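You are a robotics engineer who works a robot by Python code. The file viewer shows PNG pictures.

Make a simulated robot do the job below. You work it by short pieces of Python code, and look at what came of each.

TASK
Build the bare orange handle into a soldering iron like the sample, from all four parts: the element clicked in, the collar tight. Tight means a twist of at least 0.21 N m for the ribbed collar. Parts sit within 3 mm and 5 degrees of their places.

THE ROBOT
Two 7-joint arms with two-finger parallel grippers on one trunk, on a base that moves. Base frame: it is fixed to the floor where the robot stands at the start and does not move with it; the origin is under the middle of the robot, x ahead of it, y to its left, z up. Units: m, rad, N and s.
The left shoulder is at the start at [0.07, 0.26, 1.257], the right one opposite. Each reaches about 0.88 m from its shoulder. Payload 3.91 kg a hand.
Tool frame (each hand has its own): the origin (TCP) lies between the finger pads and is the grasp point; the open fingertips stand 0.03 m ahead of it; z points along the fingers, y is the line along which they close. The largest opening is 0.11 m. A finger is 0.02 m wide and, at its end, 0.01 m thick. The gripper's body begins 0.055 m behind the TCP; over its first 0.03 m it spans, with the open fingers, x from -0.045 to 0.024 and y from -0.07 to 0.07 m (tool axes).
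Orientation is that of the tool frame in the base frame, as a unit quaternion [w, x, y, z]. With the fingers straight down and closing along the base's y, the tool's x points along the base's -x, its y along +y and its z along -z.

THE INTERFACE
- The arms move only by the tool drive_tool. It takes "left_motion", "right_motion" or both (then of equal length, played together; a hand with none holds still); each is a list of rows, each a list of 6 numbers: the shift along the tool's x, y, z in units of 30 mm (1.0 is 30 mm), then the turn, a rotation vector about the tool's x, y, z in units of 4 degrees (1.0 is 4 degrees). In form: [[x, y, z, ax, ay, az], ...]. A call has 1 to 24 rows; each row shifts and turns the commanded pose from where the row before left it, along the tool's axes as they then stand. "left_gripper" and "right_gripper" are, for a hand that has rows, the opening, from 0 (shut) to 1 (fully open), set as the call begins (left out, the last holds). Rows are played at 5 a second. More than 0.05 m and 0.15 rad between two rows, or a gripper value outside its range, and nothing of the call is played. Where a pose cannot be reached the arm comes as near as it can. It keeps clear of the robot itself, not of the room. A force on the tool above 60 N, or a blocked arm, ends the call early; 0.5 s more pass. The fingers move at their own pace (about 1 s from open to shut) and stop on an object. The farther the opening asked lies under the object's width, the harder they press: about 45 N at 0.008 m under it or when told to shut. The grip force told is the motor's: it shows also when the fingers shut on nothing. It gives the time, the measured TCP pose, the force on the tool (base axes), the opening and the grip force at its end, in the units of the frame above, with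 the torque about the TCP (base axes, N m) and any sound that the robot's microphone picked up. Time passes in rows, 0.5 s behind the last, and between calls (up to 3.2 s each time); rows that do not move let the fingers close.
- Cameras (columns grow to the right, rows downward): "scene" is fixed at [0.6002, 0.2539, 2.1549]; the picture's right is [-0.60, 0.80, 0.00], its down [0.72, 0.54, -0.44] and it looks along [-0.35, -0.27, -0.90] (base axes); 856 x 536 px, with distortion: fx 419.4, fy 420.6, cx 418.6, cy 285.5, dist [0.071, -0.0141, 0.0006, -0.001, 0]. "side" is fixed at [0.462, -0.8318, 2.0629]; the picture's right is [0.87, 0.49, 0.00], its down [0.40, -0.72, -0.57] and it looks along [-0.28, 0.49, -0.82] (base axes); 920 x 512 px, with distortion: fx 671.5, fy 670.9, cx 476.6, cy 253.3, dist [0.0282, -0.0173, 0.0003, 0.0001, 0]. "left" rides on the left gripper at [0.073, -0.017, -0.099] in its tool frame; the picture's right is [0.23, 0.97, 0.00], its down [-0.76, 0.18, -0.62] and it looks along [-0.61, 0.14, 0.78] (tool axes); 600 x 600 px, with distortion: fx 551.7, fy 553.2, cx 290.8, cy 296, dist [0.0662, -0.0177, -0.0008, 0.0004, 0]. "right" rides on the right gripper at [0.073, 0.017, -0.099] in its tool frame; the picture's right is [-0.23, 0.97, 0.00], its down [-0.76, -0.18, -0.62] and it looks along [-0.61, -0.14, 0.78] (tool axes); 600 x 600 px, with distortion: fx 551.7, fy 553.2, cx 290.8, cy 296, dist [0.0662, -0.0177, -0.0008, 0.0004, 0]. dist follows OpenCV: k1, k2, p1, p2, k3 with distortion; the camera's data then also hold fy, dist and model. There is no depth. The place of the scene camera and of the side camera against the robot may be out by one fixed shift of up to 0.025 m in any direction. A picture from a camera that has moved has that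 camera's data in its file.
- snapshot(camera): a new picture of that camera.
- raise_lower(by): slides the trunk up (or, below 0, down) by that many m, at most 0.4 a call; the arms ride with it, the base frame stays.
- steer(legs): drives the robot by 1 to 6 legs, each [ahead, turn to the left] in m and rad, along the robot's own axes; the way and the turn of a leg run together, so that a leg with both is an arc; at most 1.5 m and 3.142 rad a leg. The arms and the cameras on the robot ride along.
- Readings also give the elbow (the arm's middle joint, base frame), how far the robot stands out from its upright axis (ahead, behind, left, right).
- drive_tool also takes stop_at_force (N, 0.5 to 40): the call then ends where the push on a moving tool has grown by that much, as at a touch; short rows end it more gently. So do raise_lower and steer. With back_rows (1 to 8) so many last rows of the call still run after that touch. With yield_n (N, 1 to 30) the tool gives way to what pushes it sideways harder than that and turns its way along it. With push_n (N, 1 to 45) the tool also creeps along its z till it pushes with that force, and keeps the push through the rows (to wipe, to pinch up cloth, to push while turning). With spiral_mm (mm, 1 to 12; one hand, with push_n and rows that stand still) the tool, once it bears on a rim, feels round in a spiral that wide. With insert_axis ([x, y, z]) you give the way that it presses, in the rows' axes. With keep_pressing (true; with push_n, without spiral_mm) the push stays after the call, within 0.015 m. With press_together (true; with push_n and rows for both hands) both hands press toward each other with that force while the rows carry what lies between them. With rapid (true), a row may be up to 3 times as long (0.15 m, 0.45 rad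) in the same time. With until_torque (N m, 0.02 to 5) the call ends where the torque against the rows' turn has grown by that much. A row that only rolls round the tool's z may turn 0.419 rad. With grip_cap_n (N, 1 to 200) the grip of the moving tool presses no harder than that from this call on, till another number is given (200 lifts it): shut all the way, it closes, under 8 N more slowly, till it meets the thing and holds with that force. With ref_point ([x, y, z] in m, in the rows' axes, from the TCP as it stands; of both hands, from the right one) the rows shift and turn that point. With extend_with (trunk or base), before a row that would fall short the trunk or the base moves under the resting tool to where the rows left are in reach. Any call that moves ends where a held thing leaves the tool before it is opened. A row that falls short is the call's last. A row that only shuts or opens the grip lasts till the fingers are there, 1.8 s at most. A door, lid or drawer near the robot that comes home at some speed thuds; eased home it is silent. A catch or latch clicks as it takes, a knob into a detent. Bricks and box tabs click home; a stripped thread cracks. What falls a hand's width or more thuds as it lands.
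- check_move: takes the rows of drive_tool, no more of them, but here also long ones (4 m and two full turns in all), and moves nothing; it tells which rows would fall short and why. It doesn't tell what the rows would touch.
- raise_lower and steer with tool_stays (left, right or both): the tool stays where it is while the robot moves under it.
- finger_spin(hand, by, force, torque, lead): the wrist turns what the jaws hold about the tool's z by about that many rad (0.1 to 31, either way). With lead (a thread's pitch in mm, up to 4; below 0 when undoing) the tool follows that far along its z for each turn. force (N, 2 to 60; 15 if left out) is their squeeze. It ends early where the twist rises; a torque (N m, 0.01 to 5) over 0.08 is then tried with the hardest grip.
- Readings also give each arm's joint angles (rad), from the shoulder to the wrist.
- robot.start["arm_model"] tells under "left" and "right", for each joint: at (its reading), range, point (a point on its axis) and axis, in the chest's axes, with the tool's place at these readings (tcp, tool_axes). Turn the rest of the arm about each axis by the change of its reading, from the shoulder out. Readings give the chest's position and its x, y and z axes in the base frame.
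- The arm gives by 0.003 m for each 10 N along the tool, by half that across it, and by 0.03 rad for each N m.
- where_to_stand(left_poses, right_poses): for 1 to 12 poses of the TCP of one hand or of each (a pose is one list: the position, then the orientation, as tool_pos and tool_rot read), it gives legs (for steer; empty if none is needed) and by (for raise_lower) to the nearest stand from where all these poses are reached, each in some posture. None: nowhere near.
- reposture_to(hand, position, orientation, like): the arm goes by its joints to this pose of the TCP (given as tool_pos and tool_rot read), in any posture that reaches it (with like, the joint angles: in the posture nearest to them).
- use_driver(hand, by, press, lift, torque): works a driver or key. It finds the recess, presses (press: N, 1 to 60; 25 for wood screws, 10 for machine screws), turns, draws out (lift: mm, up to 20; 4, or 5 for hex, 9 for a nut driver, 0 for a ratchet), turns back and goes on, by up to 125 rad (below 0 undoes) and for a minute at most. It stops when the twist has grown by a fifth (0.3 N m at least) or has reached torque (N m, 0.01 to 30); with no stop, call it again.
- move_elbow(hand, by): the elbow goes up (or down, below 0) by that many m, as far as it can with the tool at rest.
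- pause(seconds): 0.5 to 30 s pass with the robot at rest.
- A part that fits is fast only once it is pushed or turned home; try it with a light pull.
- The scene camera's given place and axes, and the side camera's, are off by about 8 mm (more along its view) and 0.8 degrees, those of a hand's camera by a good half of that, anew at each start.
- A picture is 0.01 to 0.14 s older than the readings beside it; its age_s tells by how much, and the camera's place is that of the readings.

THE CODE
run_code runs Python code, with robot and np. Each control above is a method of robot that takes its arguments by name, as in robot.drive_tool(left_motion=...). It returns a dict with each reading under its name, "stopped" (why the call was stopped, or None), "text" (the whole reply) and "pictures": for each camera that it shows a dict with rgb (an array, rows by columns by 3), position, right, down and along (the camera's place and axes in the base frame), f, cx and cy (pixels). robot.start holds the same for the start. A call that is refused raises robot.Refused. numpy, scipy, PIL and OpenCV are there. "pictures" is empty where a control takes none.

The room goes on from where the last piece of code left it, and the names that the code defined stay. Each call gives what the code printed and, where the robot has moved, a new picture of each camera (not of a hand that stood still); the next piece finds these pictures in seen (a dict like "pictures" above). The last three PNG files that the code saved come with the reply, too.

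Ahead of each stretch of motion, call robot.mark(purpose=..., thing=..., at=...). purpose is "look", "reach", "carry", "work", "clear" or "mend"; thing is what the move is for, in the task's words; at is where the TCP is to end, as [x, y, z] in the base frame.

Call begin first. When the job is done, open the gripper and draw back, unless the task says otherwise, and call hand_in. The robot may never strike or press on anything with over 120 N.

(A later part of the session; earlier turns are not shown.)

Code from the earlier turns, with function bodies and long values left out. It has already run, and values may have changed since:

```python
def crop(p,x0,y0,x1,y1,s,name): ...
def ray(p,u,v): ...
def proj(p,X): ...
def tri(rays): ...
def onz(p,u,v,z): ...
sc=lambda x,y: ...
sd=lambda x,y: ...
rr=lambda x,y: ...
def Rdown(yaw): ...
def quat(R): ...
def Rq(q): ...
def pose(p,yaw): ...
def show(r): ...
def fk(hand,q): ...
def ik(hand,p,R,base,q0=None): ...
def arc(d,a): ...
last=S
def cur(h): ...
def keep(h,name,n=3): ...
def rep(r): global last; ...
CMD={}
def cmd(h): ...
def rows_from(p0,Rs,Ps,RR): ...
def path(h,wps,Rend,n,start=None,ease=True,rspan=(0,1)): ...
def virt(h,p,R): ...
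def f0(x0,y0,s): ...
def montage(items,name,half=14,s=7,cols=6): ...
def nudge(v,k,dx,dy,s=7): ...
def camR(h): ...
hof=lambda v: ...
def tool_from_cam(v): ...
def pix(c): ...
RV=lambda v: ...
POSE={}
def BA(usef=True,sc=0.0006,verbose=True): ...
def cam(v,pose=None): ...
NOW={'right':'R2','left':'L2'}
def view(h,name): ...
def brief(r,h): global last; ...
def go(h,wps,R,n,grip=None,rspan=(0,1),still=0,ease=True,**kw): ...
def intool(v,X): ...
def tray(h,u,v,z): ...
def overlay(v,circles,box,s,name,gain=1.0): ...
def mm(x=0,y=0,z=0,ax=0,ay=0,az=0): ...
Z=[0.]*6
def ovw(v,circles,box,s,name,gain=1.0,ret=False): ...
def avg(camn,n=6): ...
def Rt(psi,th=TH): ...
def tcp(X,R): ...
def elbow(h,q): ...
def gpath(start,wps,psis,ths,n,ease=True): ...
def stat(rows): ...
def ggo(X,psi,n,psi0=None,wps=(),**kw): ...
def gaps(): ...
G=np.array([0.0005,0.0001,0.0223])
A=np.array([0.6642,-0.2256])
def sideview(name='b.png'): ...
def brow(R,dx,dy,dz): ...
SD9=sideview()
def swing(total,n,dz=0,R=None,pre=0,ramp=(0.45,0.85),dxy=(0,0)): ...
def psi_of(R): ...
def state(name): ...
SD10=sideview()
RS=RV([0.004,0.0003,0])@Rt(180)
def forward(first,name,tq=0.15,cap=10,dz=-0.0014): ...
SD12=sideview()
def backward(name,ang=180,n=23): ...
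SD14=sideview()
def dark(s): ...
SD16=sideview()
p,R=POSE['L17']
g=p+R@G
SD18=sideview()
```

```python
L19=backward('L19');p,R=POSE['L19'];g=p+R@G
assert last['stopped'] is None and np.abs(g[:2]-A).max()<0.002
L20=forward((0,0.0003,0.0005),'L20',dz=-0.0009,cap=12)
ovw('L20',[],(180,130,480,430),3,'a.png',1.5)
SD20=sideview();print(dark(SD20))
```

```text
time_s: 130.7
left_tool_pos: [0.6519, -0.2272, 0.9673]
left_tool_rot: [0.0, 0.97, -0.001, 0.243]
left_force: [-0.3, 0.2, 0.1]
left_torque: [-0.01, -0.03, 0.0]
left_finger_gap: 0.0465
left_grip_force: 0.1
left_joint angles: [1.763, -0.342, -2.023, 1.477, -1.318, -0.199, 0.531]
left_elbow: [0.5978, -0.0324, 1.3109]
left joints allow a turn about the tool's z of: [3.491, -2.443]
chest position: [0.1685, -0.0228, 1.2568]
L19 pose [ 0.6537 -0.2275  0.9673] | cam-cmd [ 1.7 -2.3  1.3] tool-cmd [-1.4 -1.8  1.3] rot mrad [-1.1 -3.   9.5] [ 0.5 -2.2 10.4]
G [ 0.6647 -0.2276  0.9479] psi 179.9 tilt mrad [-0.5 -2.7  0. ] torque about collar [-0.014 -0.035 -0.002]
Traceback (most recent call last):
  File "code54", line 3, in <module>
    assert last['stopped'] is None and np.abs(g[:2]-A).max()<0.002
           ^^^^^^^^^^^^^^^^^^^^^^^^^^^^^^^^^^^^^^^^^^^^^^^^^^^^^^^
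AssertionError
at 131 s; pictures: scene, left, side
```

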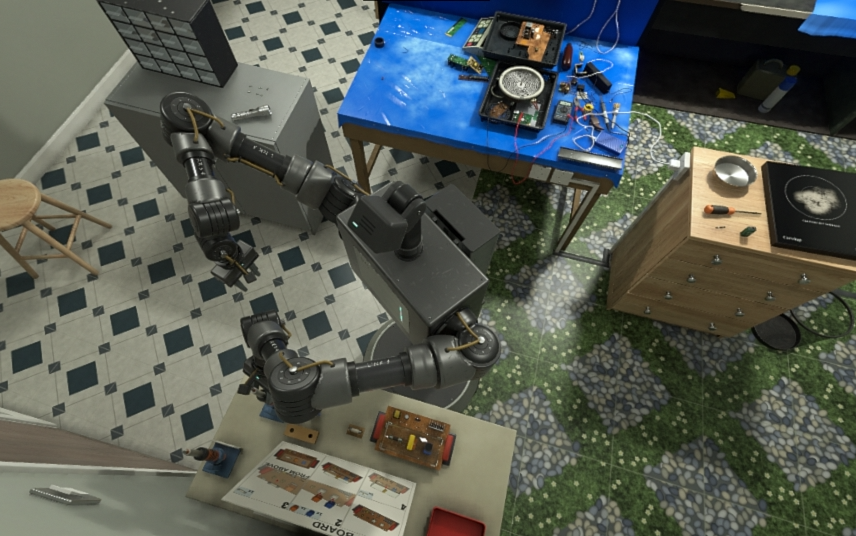

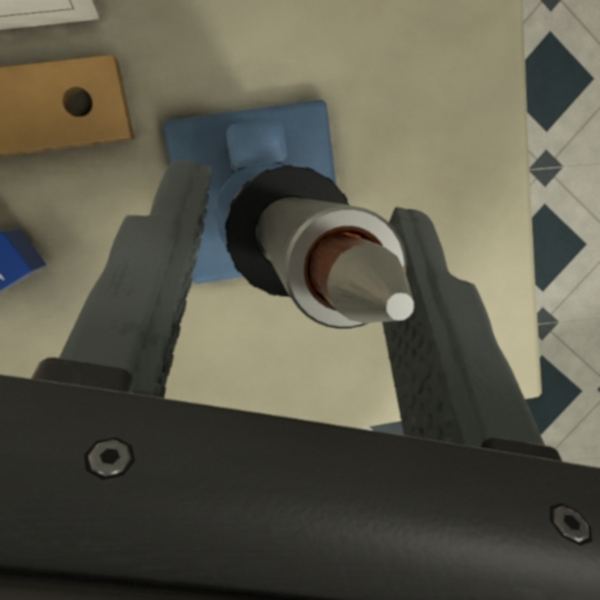

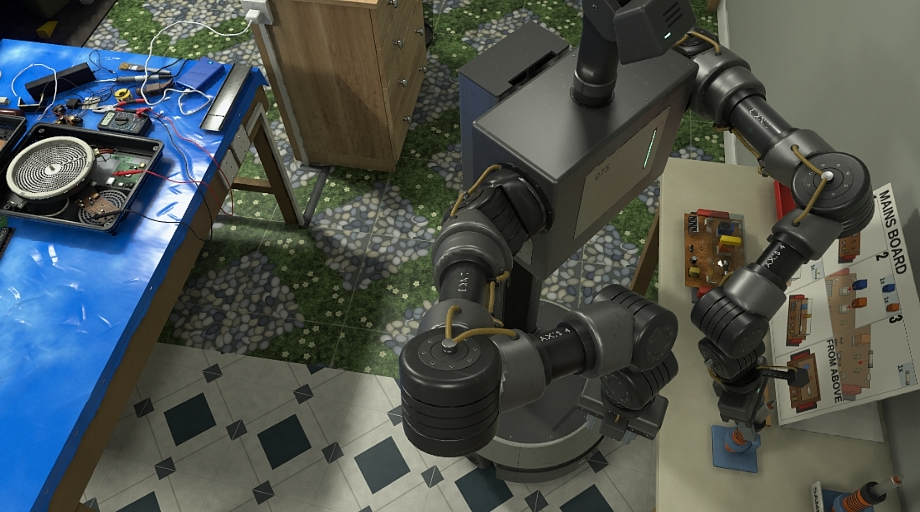

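```python
L20=forward((0,0.0013,-0.0007),'L20',dz=-0.0009,cap=12)
ovw('L20',[],(180,130,480,430),3,'a.png',1.5)
SD20=sideview();print(dark(SD20))
```

```text
time_s: 136.0
left_tool_pos: [0.6741, -0.2252, 0.9666]
left_tool_rot: [-0.242, 0.003, 0.97, 0.0]
left_force: [0.7, -1.0, -0.2]
left_torque: [-0.07, -0.01, 0.0]
left_finger_gap: 0.0307
left_grip_force: 9.5
left_joint angles: [1.765, -0.337, -2.581, 0.899, -0.421, 1.218, -2.716]
left_elbow: [0.6068, -0.0192, 1.2983]
left joints allow a turn about the tool's z of: [0.175, -6.283]
chest position: [0.1688, -0.0227, 1.2567]
L20 pose [ 0.6744 -0.2263  0.9653] | cam-cmd [-0.5 -1.4 -1.2] tool-cmd [-1.   0.5  0.9] rot mrad [-0.7  0.8 -5.2] [-1.5  0.3 -5.8]
G [ 0.6635 -0.2262  0.9459] psi -0.3 tilt mrad [-1.   0.6 -0. ] torque about collar [-0.051  0.006 -0.011]
1.674
at 136 s; pictures: scene, left, side, a.png, b.png
```

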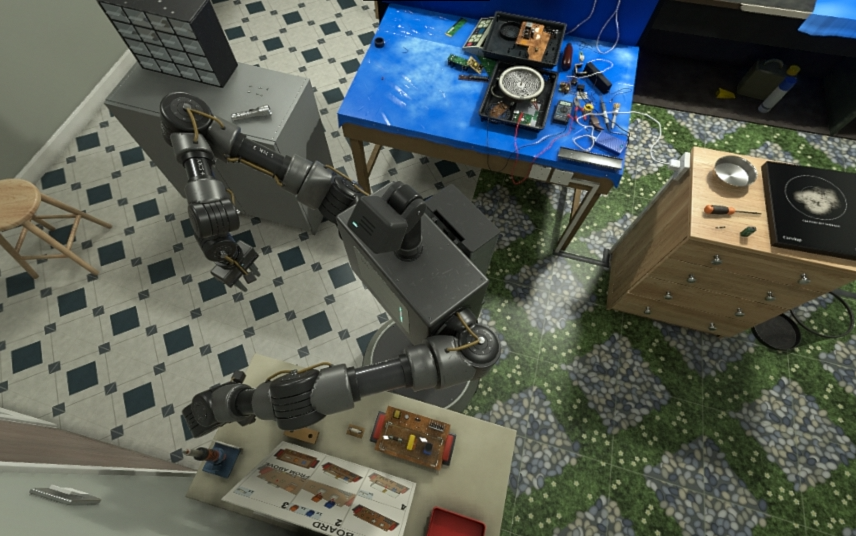

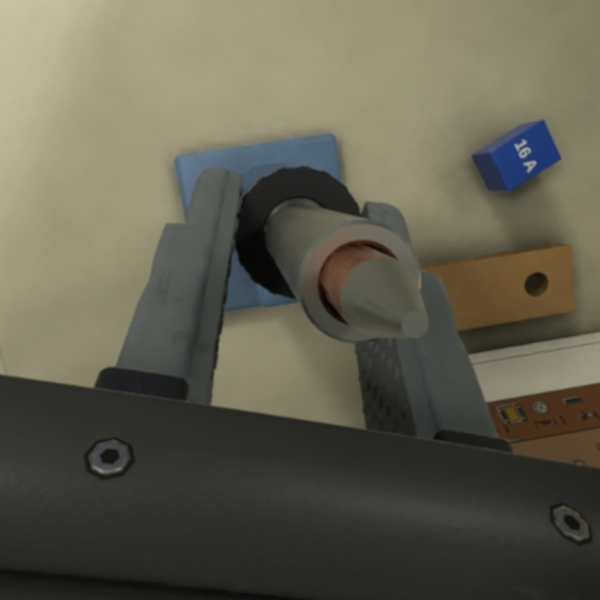

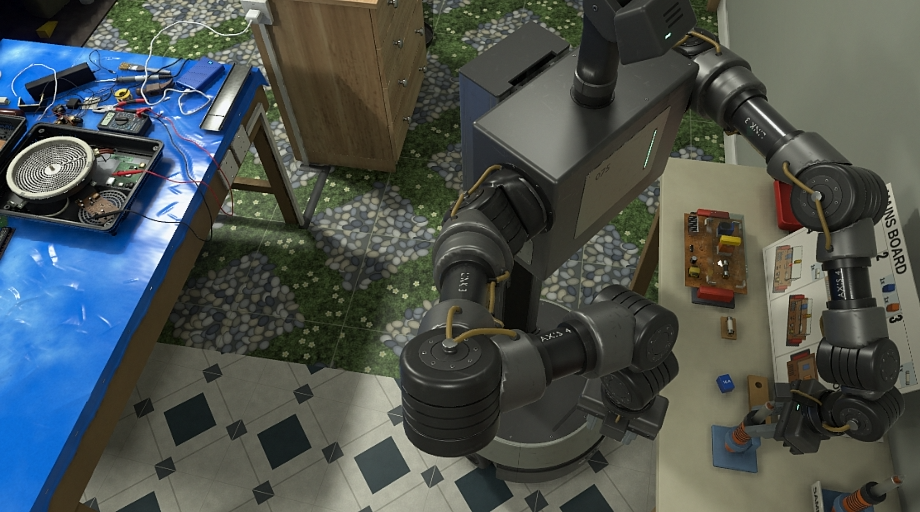

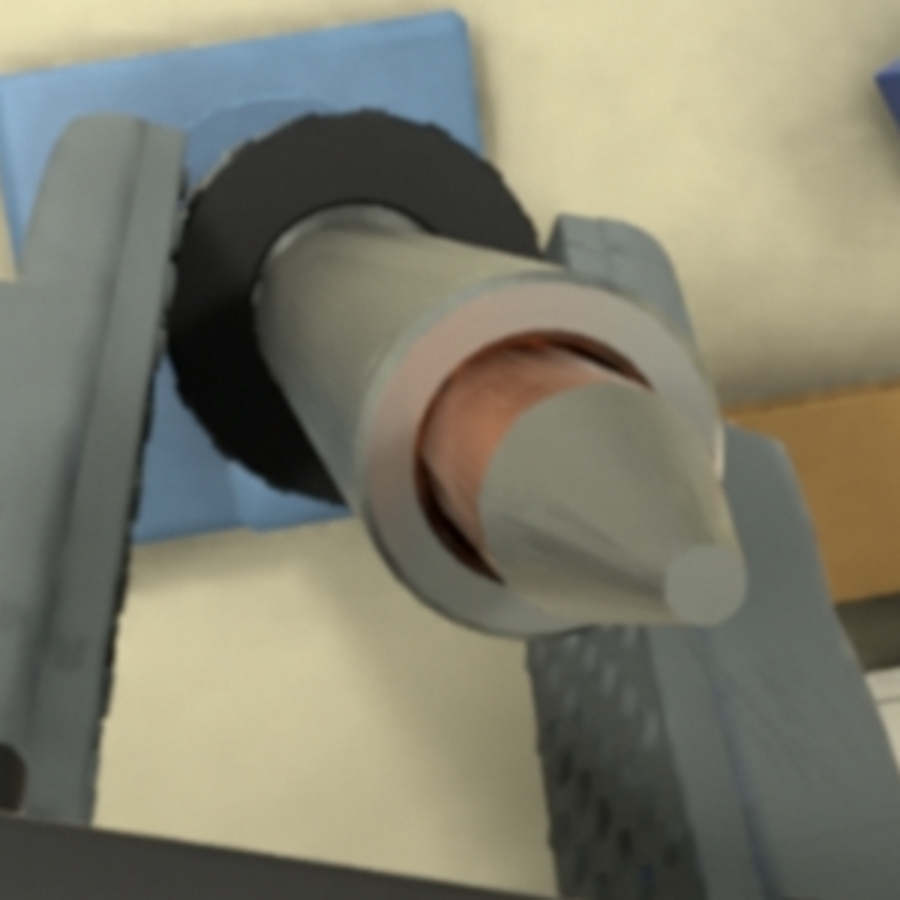

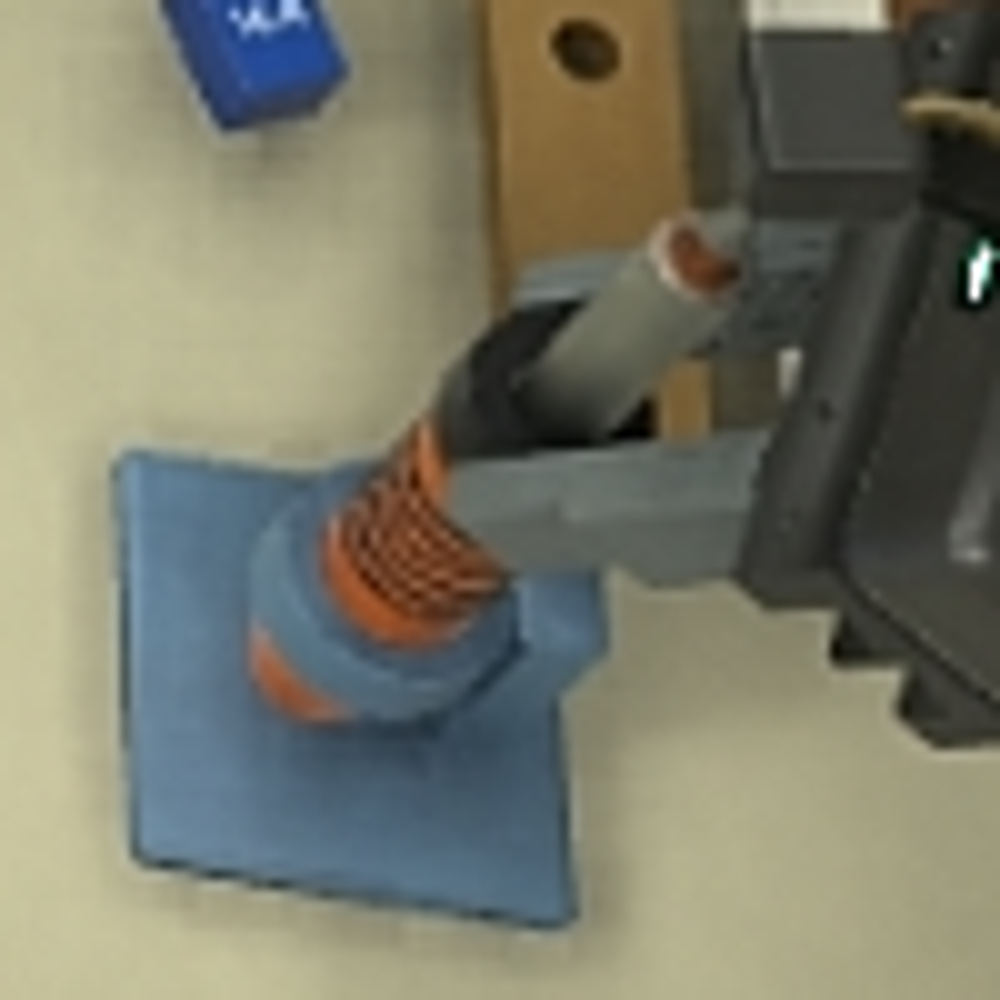

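```python
A2=np.array([0.6641,-0.2259])
L21=backward('L21');p,R=POSE['L21'];g=p+R@G
assert last['stopped'] is None and np.abs(g[:2]-A2).max()<0.003
d=0.55*(np.array([*A2,0.9465])-g)
L22=forward(tuple(d),'L22',dz=-0.00075,cap=12)
ovw('L22',[],(180,130,480,430),3,'a.png',1.5)
SD22=sideview();print(dark(SD22))
```

```text
time_s: 141.5
left_tool_pos: [0.653, -0.2246, 0.9659]
left_tool_rot: [-0.002, 0.97, 0.001, 0.242]
left_force: [0.0, -0.3, 0.4]
left_torque: [0.02, 0.01, 0.01]
left_finger_gap: 0.0462
left_grip_force: 0.0
left_joint angles: [1.754, -0.34, -2.018, 1.475, -1.33, -0.206, 0.532]
left_elbow: [0.5957, -0.0298, 1.3069]
left joints allow a turn about the tool's z of: [3.491, -2.443]
chest position: [0.1694, -0.0228, 1.2559]
L21 pose [ 0.6541 -0.2257  0.9651] | cam-cmd [ 1.5 -1.1 -0.7] tool-cmd [-0.3  0.8  0.6] rot mrad [ 4.8 -1.  10.2] [ 3.4 -0.3  8.4]
G [ 0.665  -0.2257  0.9457] psi 180.2 tilt mrad [ 4.2 -0.7 -0. ] torque about collar [0.026 0.014 0.013]
time_s: 145.5
left_tool_pos: [0.6594, -0.2148, 0.9651]
left_tool_rot: [0.133, 0.805, -0.542, 0.201]
left_force: [-0.9, 1.2, 0.2]
left_torque: [0.07, -0.05, -0.06]
left_finger_gap: 0.0308
left_grip_force: 10.9
left_joint angles: [1.789, 0.033, -2.103, 1.758, -0.674, -0.227, -0.805]
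left_elbow: [0.6615, 0.0952, 1.32]
left joints allow a turn about the tool's z of: [2.443, -4.014]
chest position: [0.1676, -0.0227, 1.2562]
stopped in row 12 (left hand): the torque grew by the amount asked; the commanded pose is now the measured one
L22 pose [ 0.6604 -0.2158  0.9652] | cam-cmd [-14.    9.3   0.5] tool-cmd [-15.7  10.9   0.3] rot mrad [  -3.    -2.9 1957.9] [  -0.7   -4.9 1957.4]
G [ 0.6645 -0.2259  0.9458] psi 112.2 tilt mrad [ 1.6 -3.2  0. ] torque about collar [ 0.049 -0.067 -0.056]
3.97
at 145 s; pictures: scene, left, side, a.png, b.png
```

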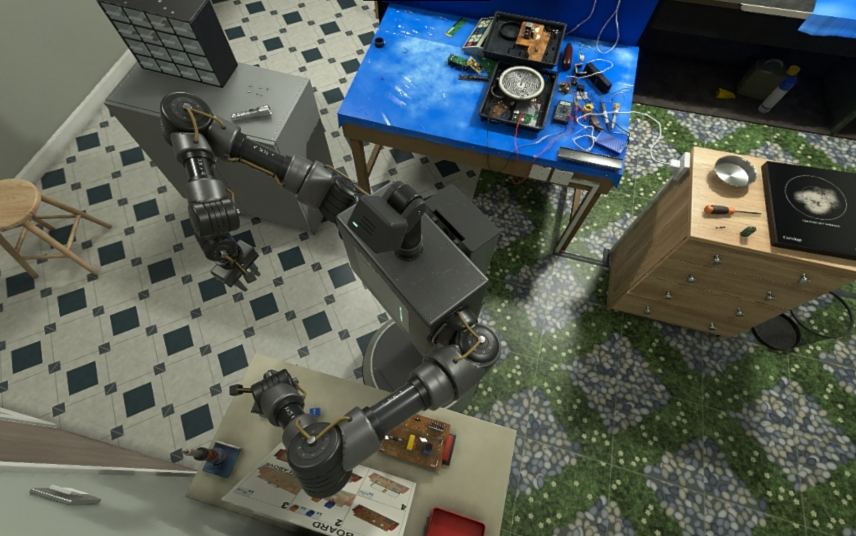

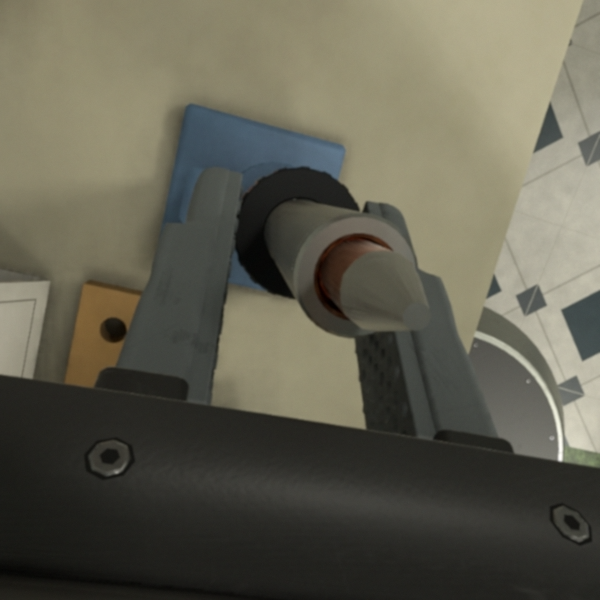

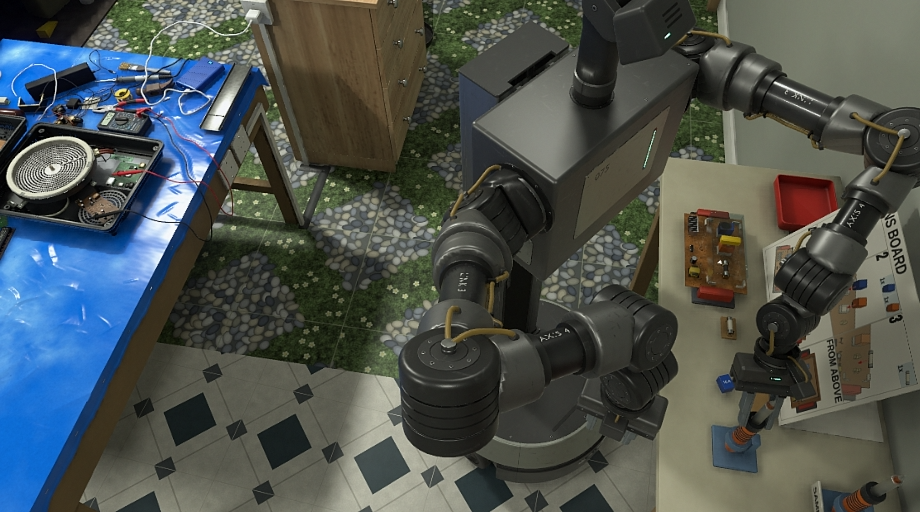

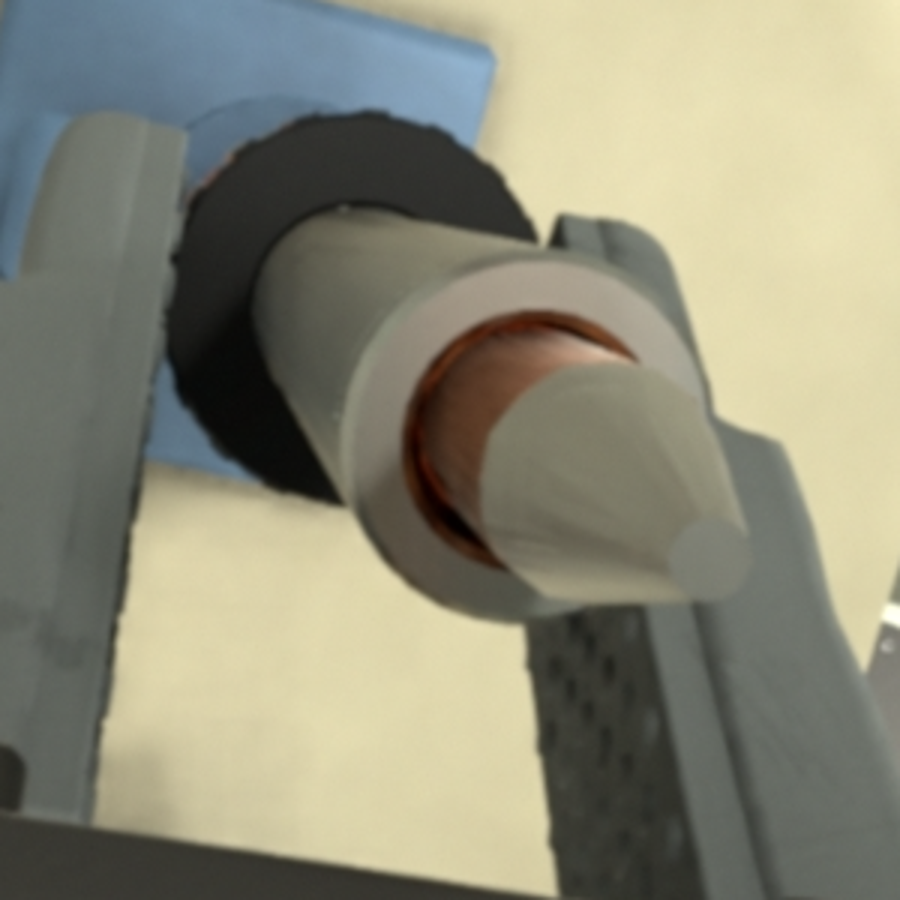

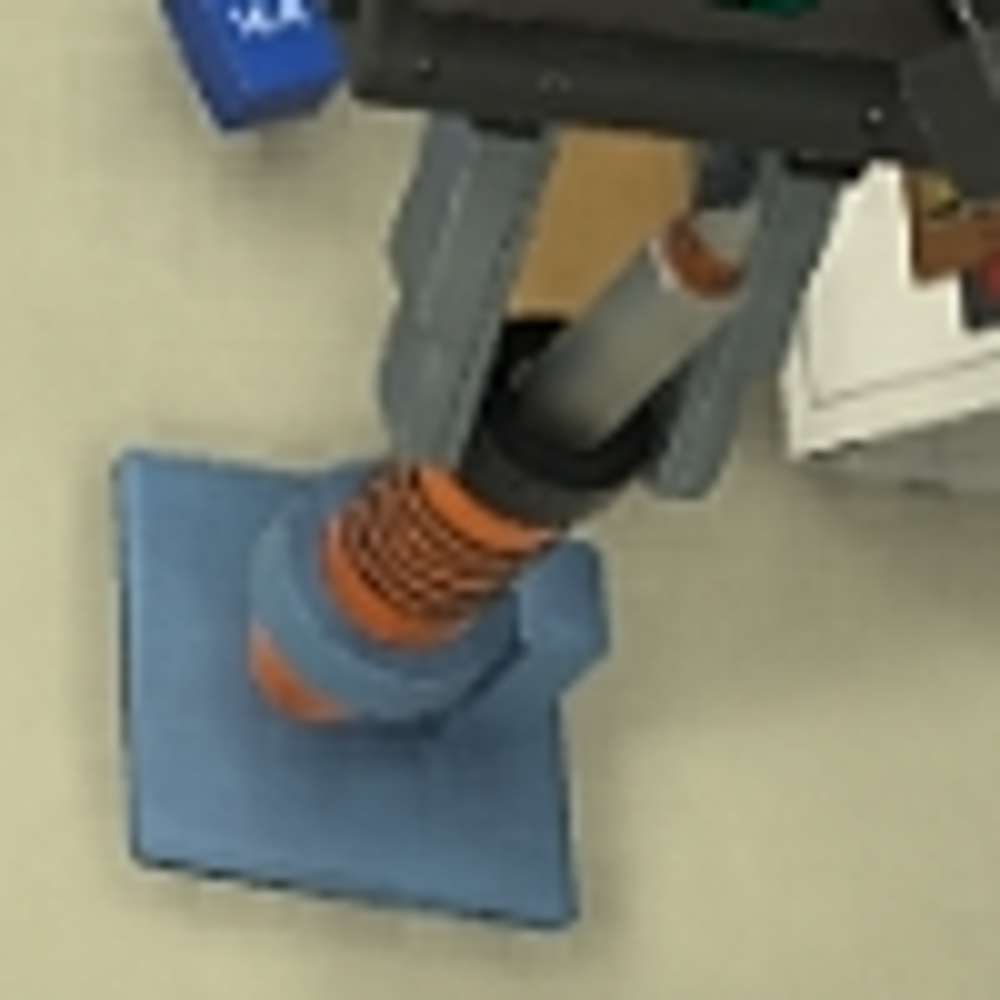

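```python
def tighten(deg,n,tq,name,first=[]):
    rows=first+swing(-deg,n,ramp=())
    p,R=POSE[NOW['left']];ps=psi_of(R)-deg
    CMD['left']=(tcp([*A2,0.9458],Rt(ps)),Rt(ps))
    robot.mark(purpose='work',thing='collar',at=CMD['left'][0].tolist())
    brief(robot.drive_tool(left_motion=rows,ref_point=G.tolist(),left_gripper=0,grip_cap_n=30,until_torque=tq),'left')
    return state(name)
L23=tighten(10,5,0.38,'L23',first=[Z])
ovw('L23',[],(180,130,480,430),3,'a.png',1.5)
```

```text
time_s: 146.6
left_tool_pos: [0.6599, -0.2146, 0.9651]
left_tool_rot: [0.139, 0.791, -0.561, 0.198]
left_force: [0.7, 0.0, 1.0]
left_torque: [0.07, -0.01, -0.26]
left_finger_gap: 0.0307
left_grip_force: 25.8
left_joint angles: [1.785, 0.044, -2.103, 1.749, -0.653, -0.201, -0.867]
left_elbow: [0.6631, 0.0971, 1.3207]
left joints allow a turn about the tool's z of: [2.269, -4.189]
chest position: [0.1693, -0.0227, 1.2561]
stopped in row 4 (left hand): the torque grew by the amount asked; the commanded pose is now the measured one
L23 pose [ 0.6609 -0.216   0.9655] | cam-cmd [-0.3 -1.7  0.5] tool-cmd [-2.   0.6 -0.2] rot mrad [  0.2  -3.1 124.1] [  0.4  -2.2 125.2]
G [ 0.6645 -0.2263  0.946 ] psi 109.3 tilt mrad [ 0.4 -2.8 -0. ] torque about collar [ 0.08   0.007 -0.267]
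at 147 s; pictures: scene, side, a.png
```

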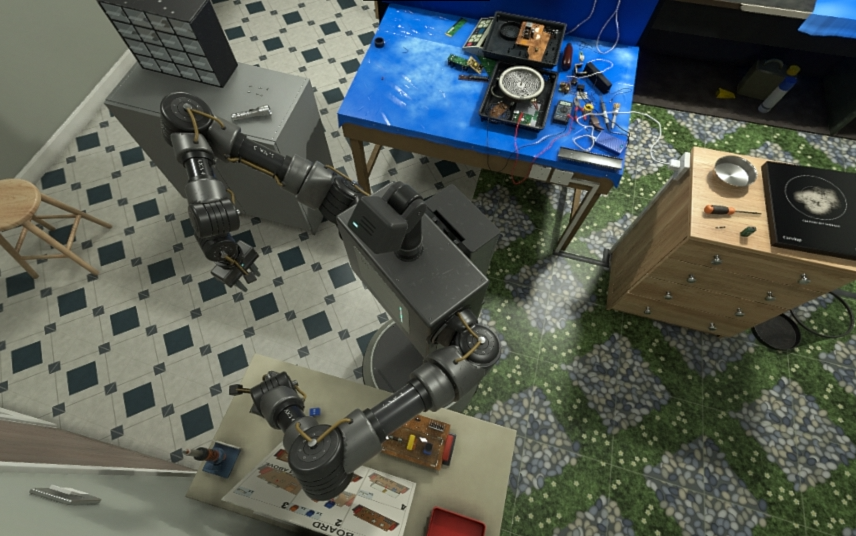

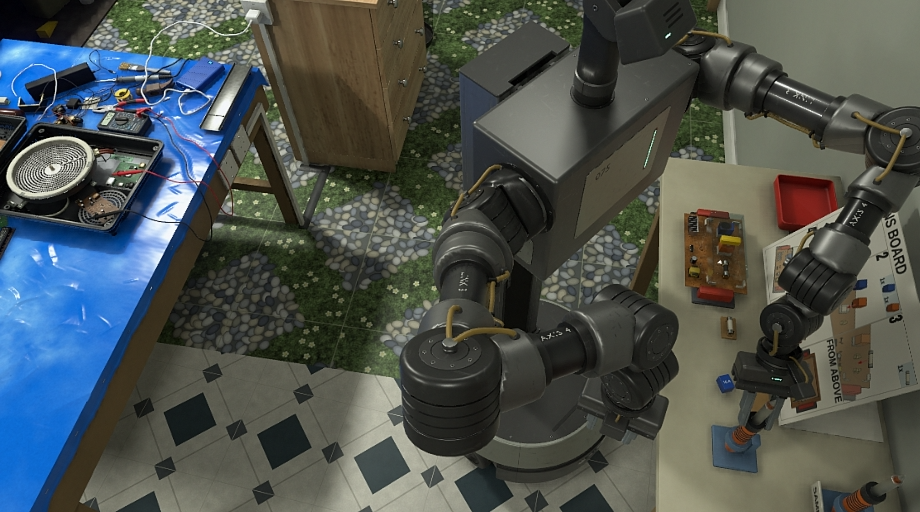

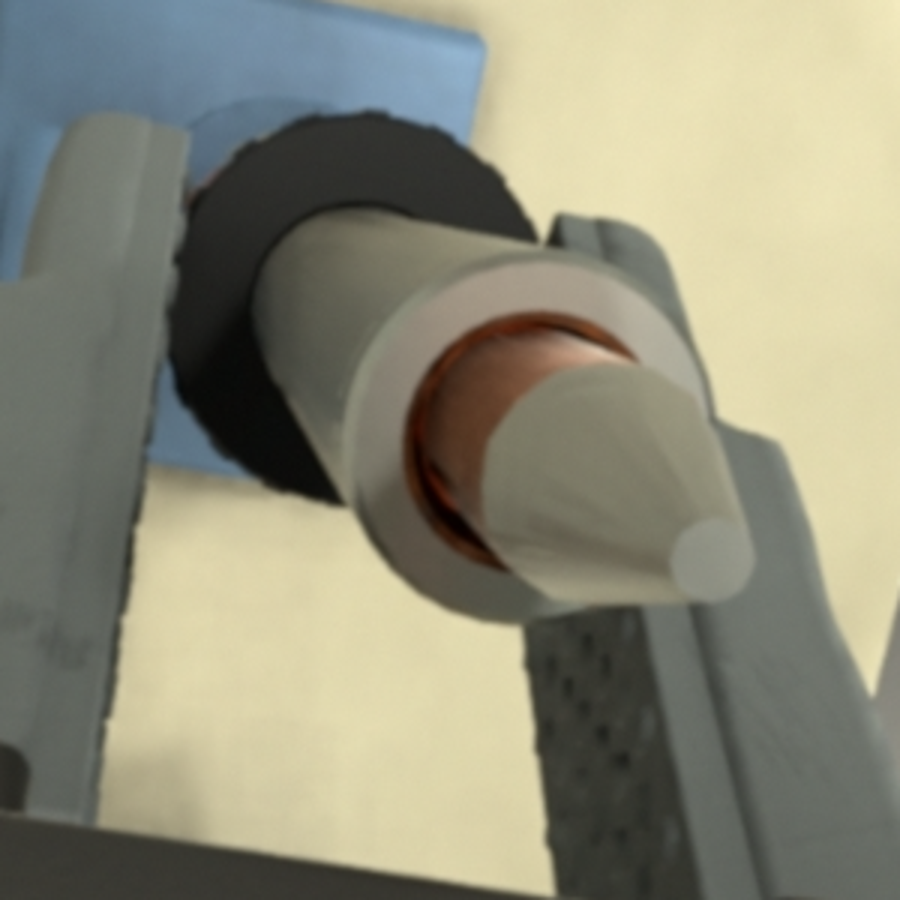

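```python
rows=swing(-1.4,4,ramp=())+[Z,Z]
brief(robot.drive_tool(left_motion=rows,ref_point=G.tolist()),'left')
L24=state('L24')
ovw('L24',[],(180,130,480,430),3,'a.png',1.5)
```

```text
time_s: 147.9
left_tool_pos: [0.662, -0.216, 0.9643]
left_tool_rot: [0.14, 0.79, -0.563, 0.197]
left_force: [0.2, 0.1, 3.4]
left_mean force: [-0.85, 0.47, 1.98]
left_torque: [-0.08, 0.36, 0.09]
left_finger_gap: 0.0307
left_grip_force: 26.4
left_joint angles: [1.785, 0.045, -2.105, 1.747, -0.651, -0.197, -0.874]
left_elbow: [0.6631, 0.0971, 1.3207]
left joints allow a turn about the tool's z of: [2.269, -4.189]
chest position: [0.1689, -0.0227, 1.2562]
L24 pose [ 0.6618 -0.2165  0.9652] | cam-cmd [-0.2 -1.6  0.5] tool-cmd [ 0.1 -0.8 -1. ] rot mrad [ -0.1  -3.1 119.2] [  0.5  -0.5 120.3]
G [ 0.6653 -0.2268  0.9457] psi 109.0 tilt mrad [ 0.3 -2.  -0. ] torque about collar [-0.047  0.376  0.088]
at 148 s; pictures: scene, side, a.png
```

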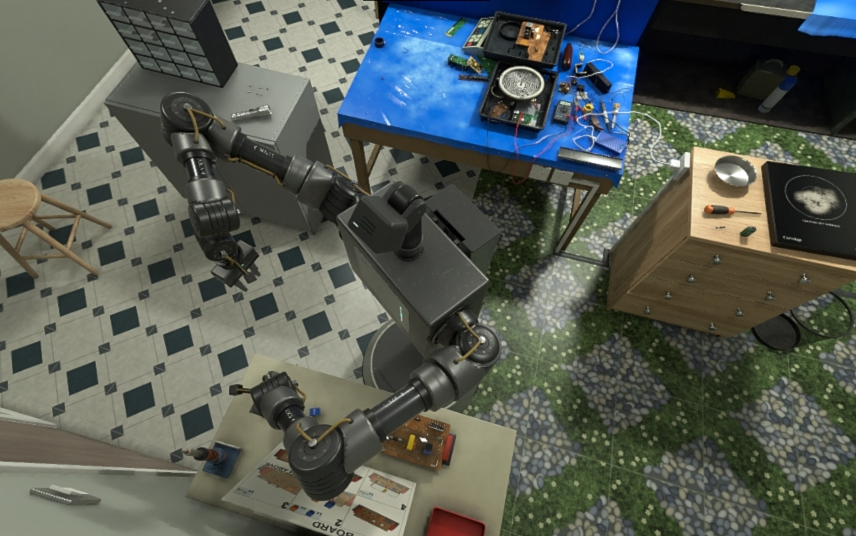

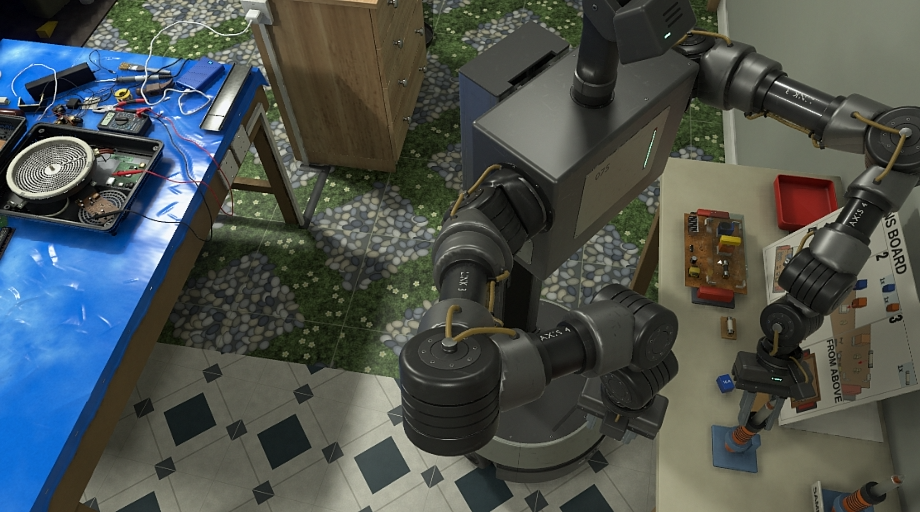

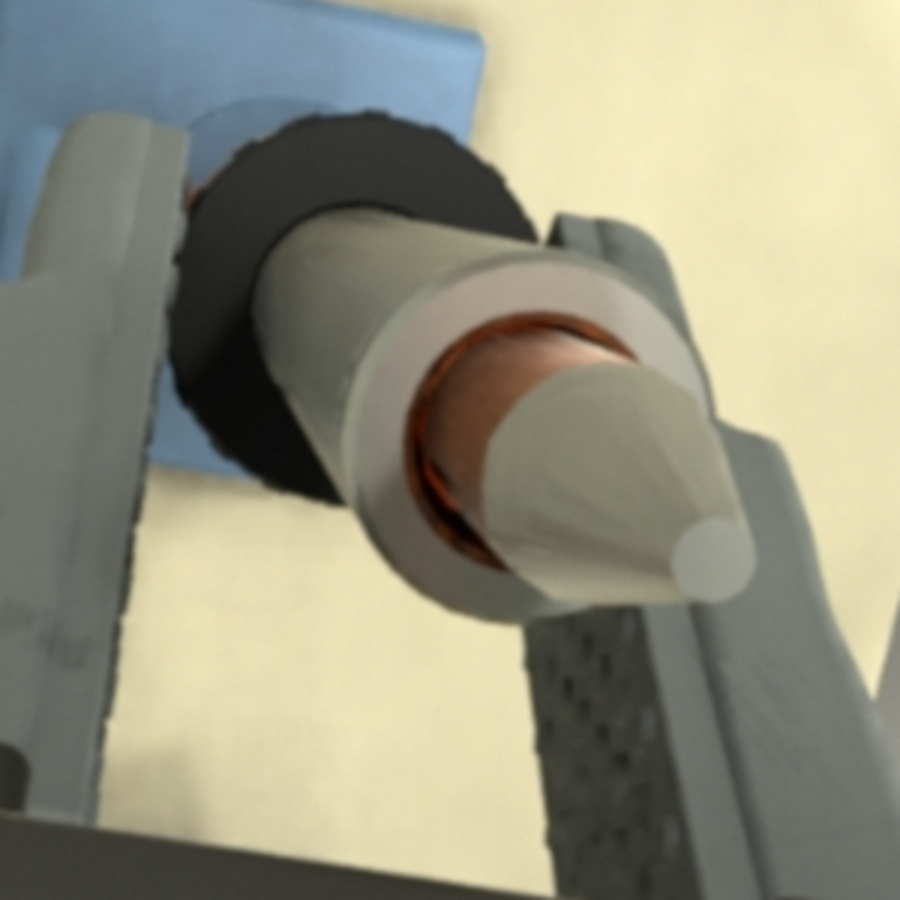

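```python
rows=swing(-1.3,4,ramp=())+[Z,Z]
brief(robot.drive_tool(left_motion=rows,ref_point=G.tolist()),'left')
L25=state('L25')
ovw('L25',[],(180,130,480,430),3,'a.png',1.5)
```

```text
time_s: 149.3
left_tool_pos: [0.6623, -0.2159, 0.9642]
left_tool_rot: [0.142, 0.785, -0.57, 0.196]
left_force: [-2.8, -0.9, 1.3]
left_mean force: [-2.76, -0.21, 0.31]
left_torque: [0.08, -0.04, 0.41]
left_finger_gap: 0.0307
left_grip_force: 26.0
left_joint angles: [1.784, 0.051, -2.105, 1.745, -0.641, -0.187, -0.901]
left_elbow: [0.6638, 0.1, 1.3186]
left joints allow a turn about the tool's z of: [2.269, -4.189]
chest position: [0.1685, -0.0232, 1.256]
L25 pose [ 0.6616 -0.2159  0.9651] | cam-cmd [-0.7 -0.7  0.5] tool-cmd [ 0.4 -0.7 -1.1] rot mrad [-1.1 -1.2 98.8] [ -0.2  -0.6 102.5]
G [ 0.6649 -0.2263  0.9457] psi 107.9 tilt mrad [-0.7 -1.  -0. ] torque about collar [ 0.111 -0.09   0.442]
at 149 s; pictures: scene, side, a.png
```

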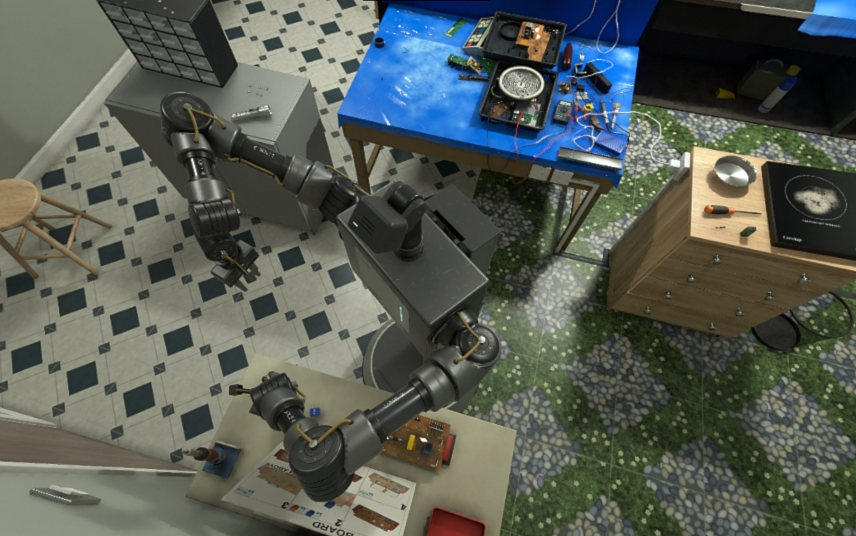

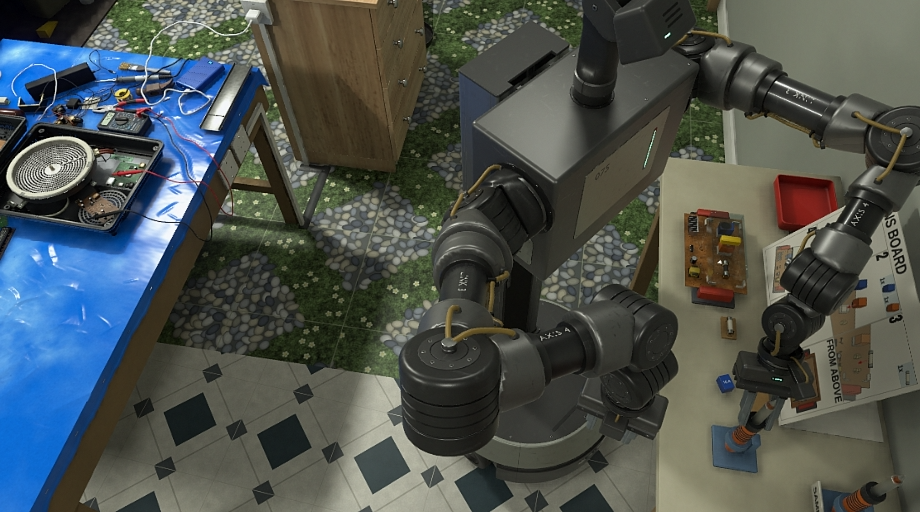

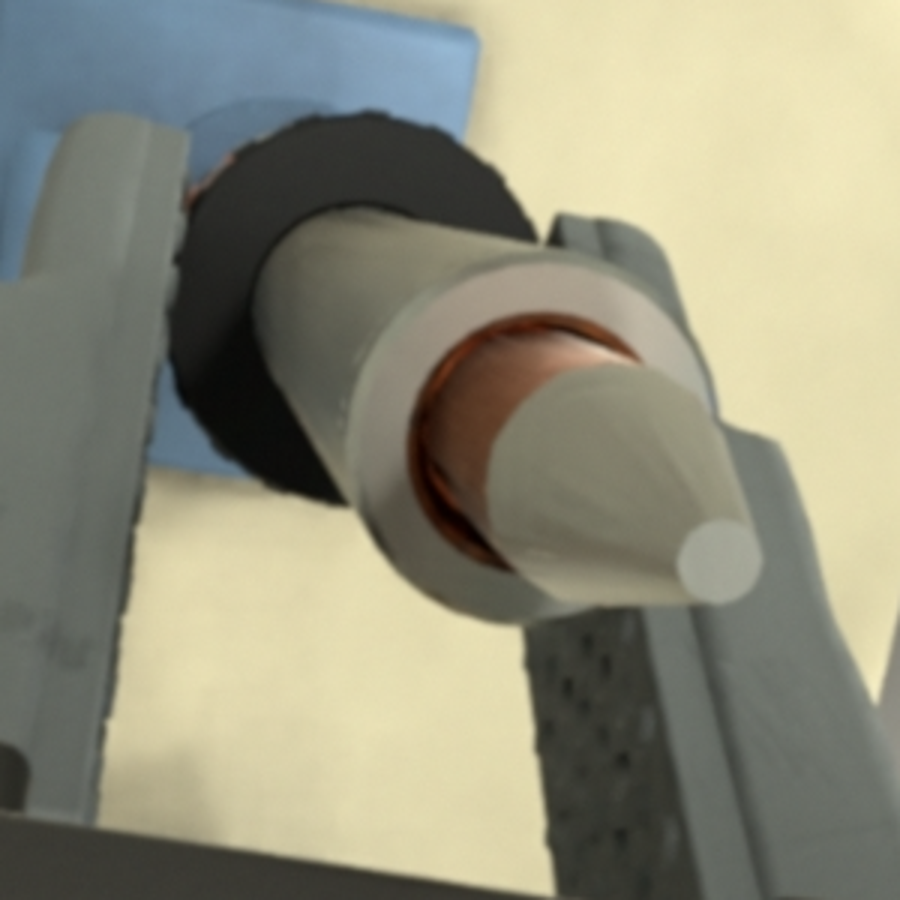

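```python
p,R=POSE['L25']
end=p+R@np.array([0,0,-0.18])
t=np.arange(0,11)/10;u=np.diff(t*t*(3-2*t))
rows=[mm(z=-180*x) for x in u]
ck=robot.check_move(left_motion=rows)['text'];assert 'every row' in ck,ck
robot.mark(purpose='clear',thing='collar',at=end.tolist())
brief(robot.drive_tool(left_motion=[Z],left_gripper=0.55),'left')
assert last['left_finger_gap']>0.05
L26=state('L26')
CMD['left']=(end,R)
brief(robot.drive_tool(left_motion=rows),'left')
L27=state('L27')
ovw('L27',[([*A2,0.9495],0.016,'lime'),([*A2,1.0187],0.008,'cyan')],(180,0,420,180),5,'a.png',1.4)
s=avg('side',6);s['rgb']=np.clip(s['rgb']*1.5,0,255);crop(s,700,380,920,512,6,'b.png')
s2=avg('scene',6);s2['rgb']=np.clip(s2['rgb']*1.5,0,255);crop(s2,170,365,330,485,8,'c.png')
```

```text
time_s: 150.0
left_tool_pos: [0.661, -0.2148, 0.9648]
left_tool_rot: [0.143, 0.781, -0.576, 0.195]
left_force: [0.6, 0.6, -0.2]
left_mean force: [-0.74, -0.48, -0.22]
left_torque: [0.01, 0.0, -0.01]
left_finger_gap: 0.0602
left_grip_force: 0.2
left_joint angles: [1.784, 0.052, -2.107, 1.742, -0.637, -0.18, -0.915]
left_elbow: [0.6665, 0.1022, 1.3221]
left joints allow a turn about the tool's z of: [2.269, -4.189]
chest position: [0.169, -0.0232, 1.256]
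L26 pose [ 0.6626 -0.2151  0.9653] | cam-cmd [ 1.8 -0.1  0.3] tool-cmd [-0.9  0.4 -0.5] rot mrad [ 0.9 -1.3 87.1] [ 0.6 -1.2 87.8]
G [ 0.6658 -0.2255  0.9458] psi 107.2 tilt mrad [ 0.8 -1.2  0. ] torque about collar [-0.004  0.011 -0.018]
time_s: 152.3
left_tool_pos: [0.6359, -0.1351, 1.1234]
left_tool_rot: [0.144, 0.78, -0.577, 0.196]
left_force: [0.0, 0.3, 0.4]
left_torque: [-0.02, 0.0, -0.03]
left_finger_gap: 0.0602
left_grip_force: 0.0
left_joint angles: [2.133, 0.291, -1.958, 2.093, -0.778, 0.003, -0.73]
left_elbow: [0.634, 0.2033, 1.4417]
left joints allow a turn about the tool's z of: [2.269, -3.665]
chest position: [0.169, -0.0229, 1.2557]
L27 pose [ 0.6368 -0.1348  1.1242] | cam-cmd [1.9 0.7 0.7] tool-cmd [ 0.4  0.3 -0.6] rot mrad [  0.6  -0.2 -12.4] [ -1.3  -1.3 -15.3]
G [ 0.6399 -0.1453  1.1047] psi 107.1 tilt mrad [-0.8 -1.6 -0. ] torque about collar [-0.022  0.001 -0.031]
at 152 s; pictures: scene, left, side, a.png, b.png, c.png
```

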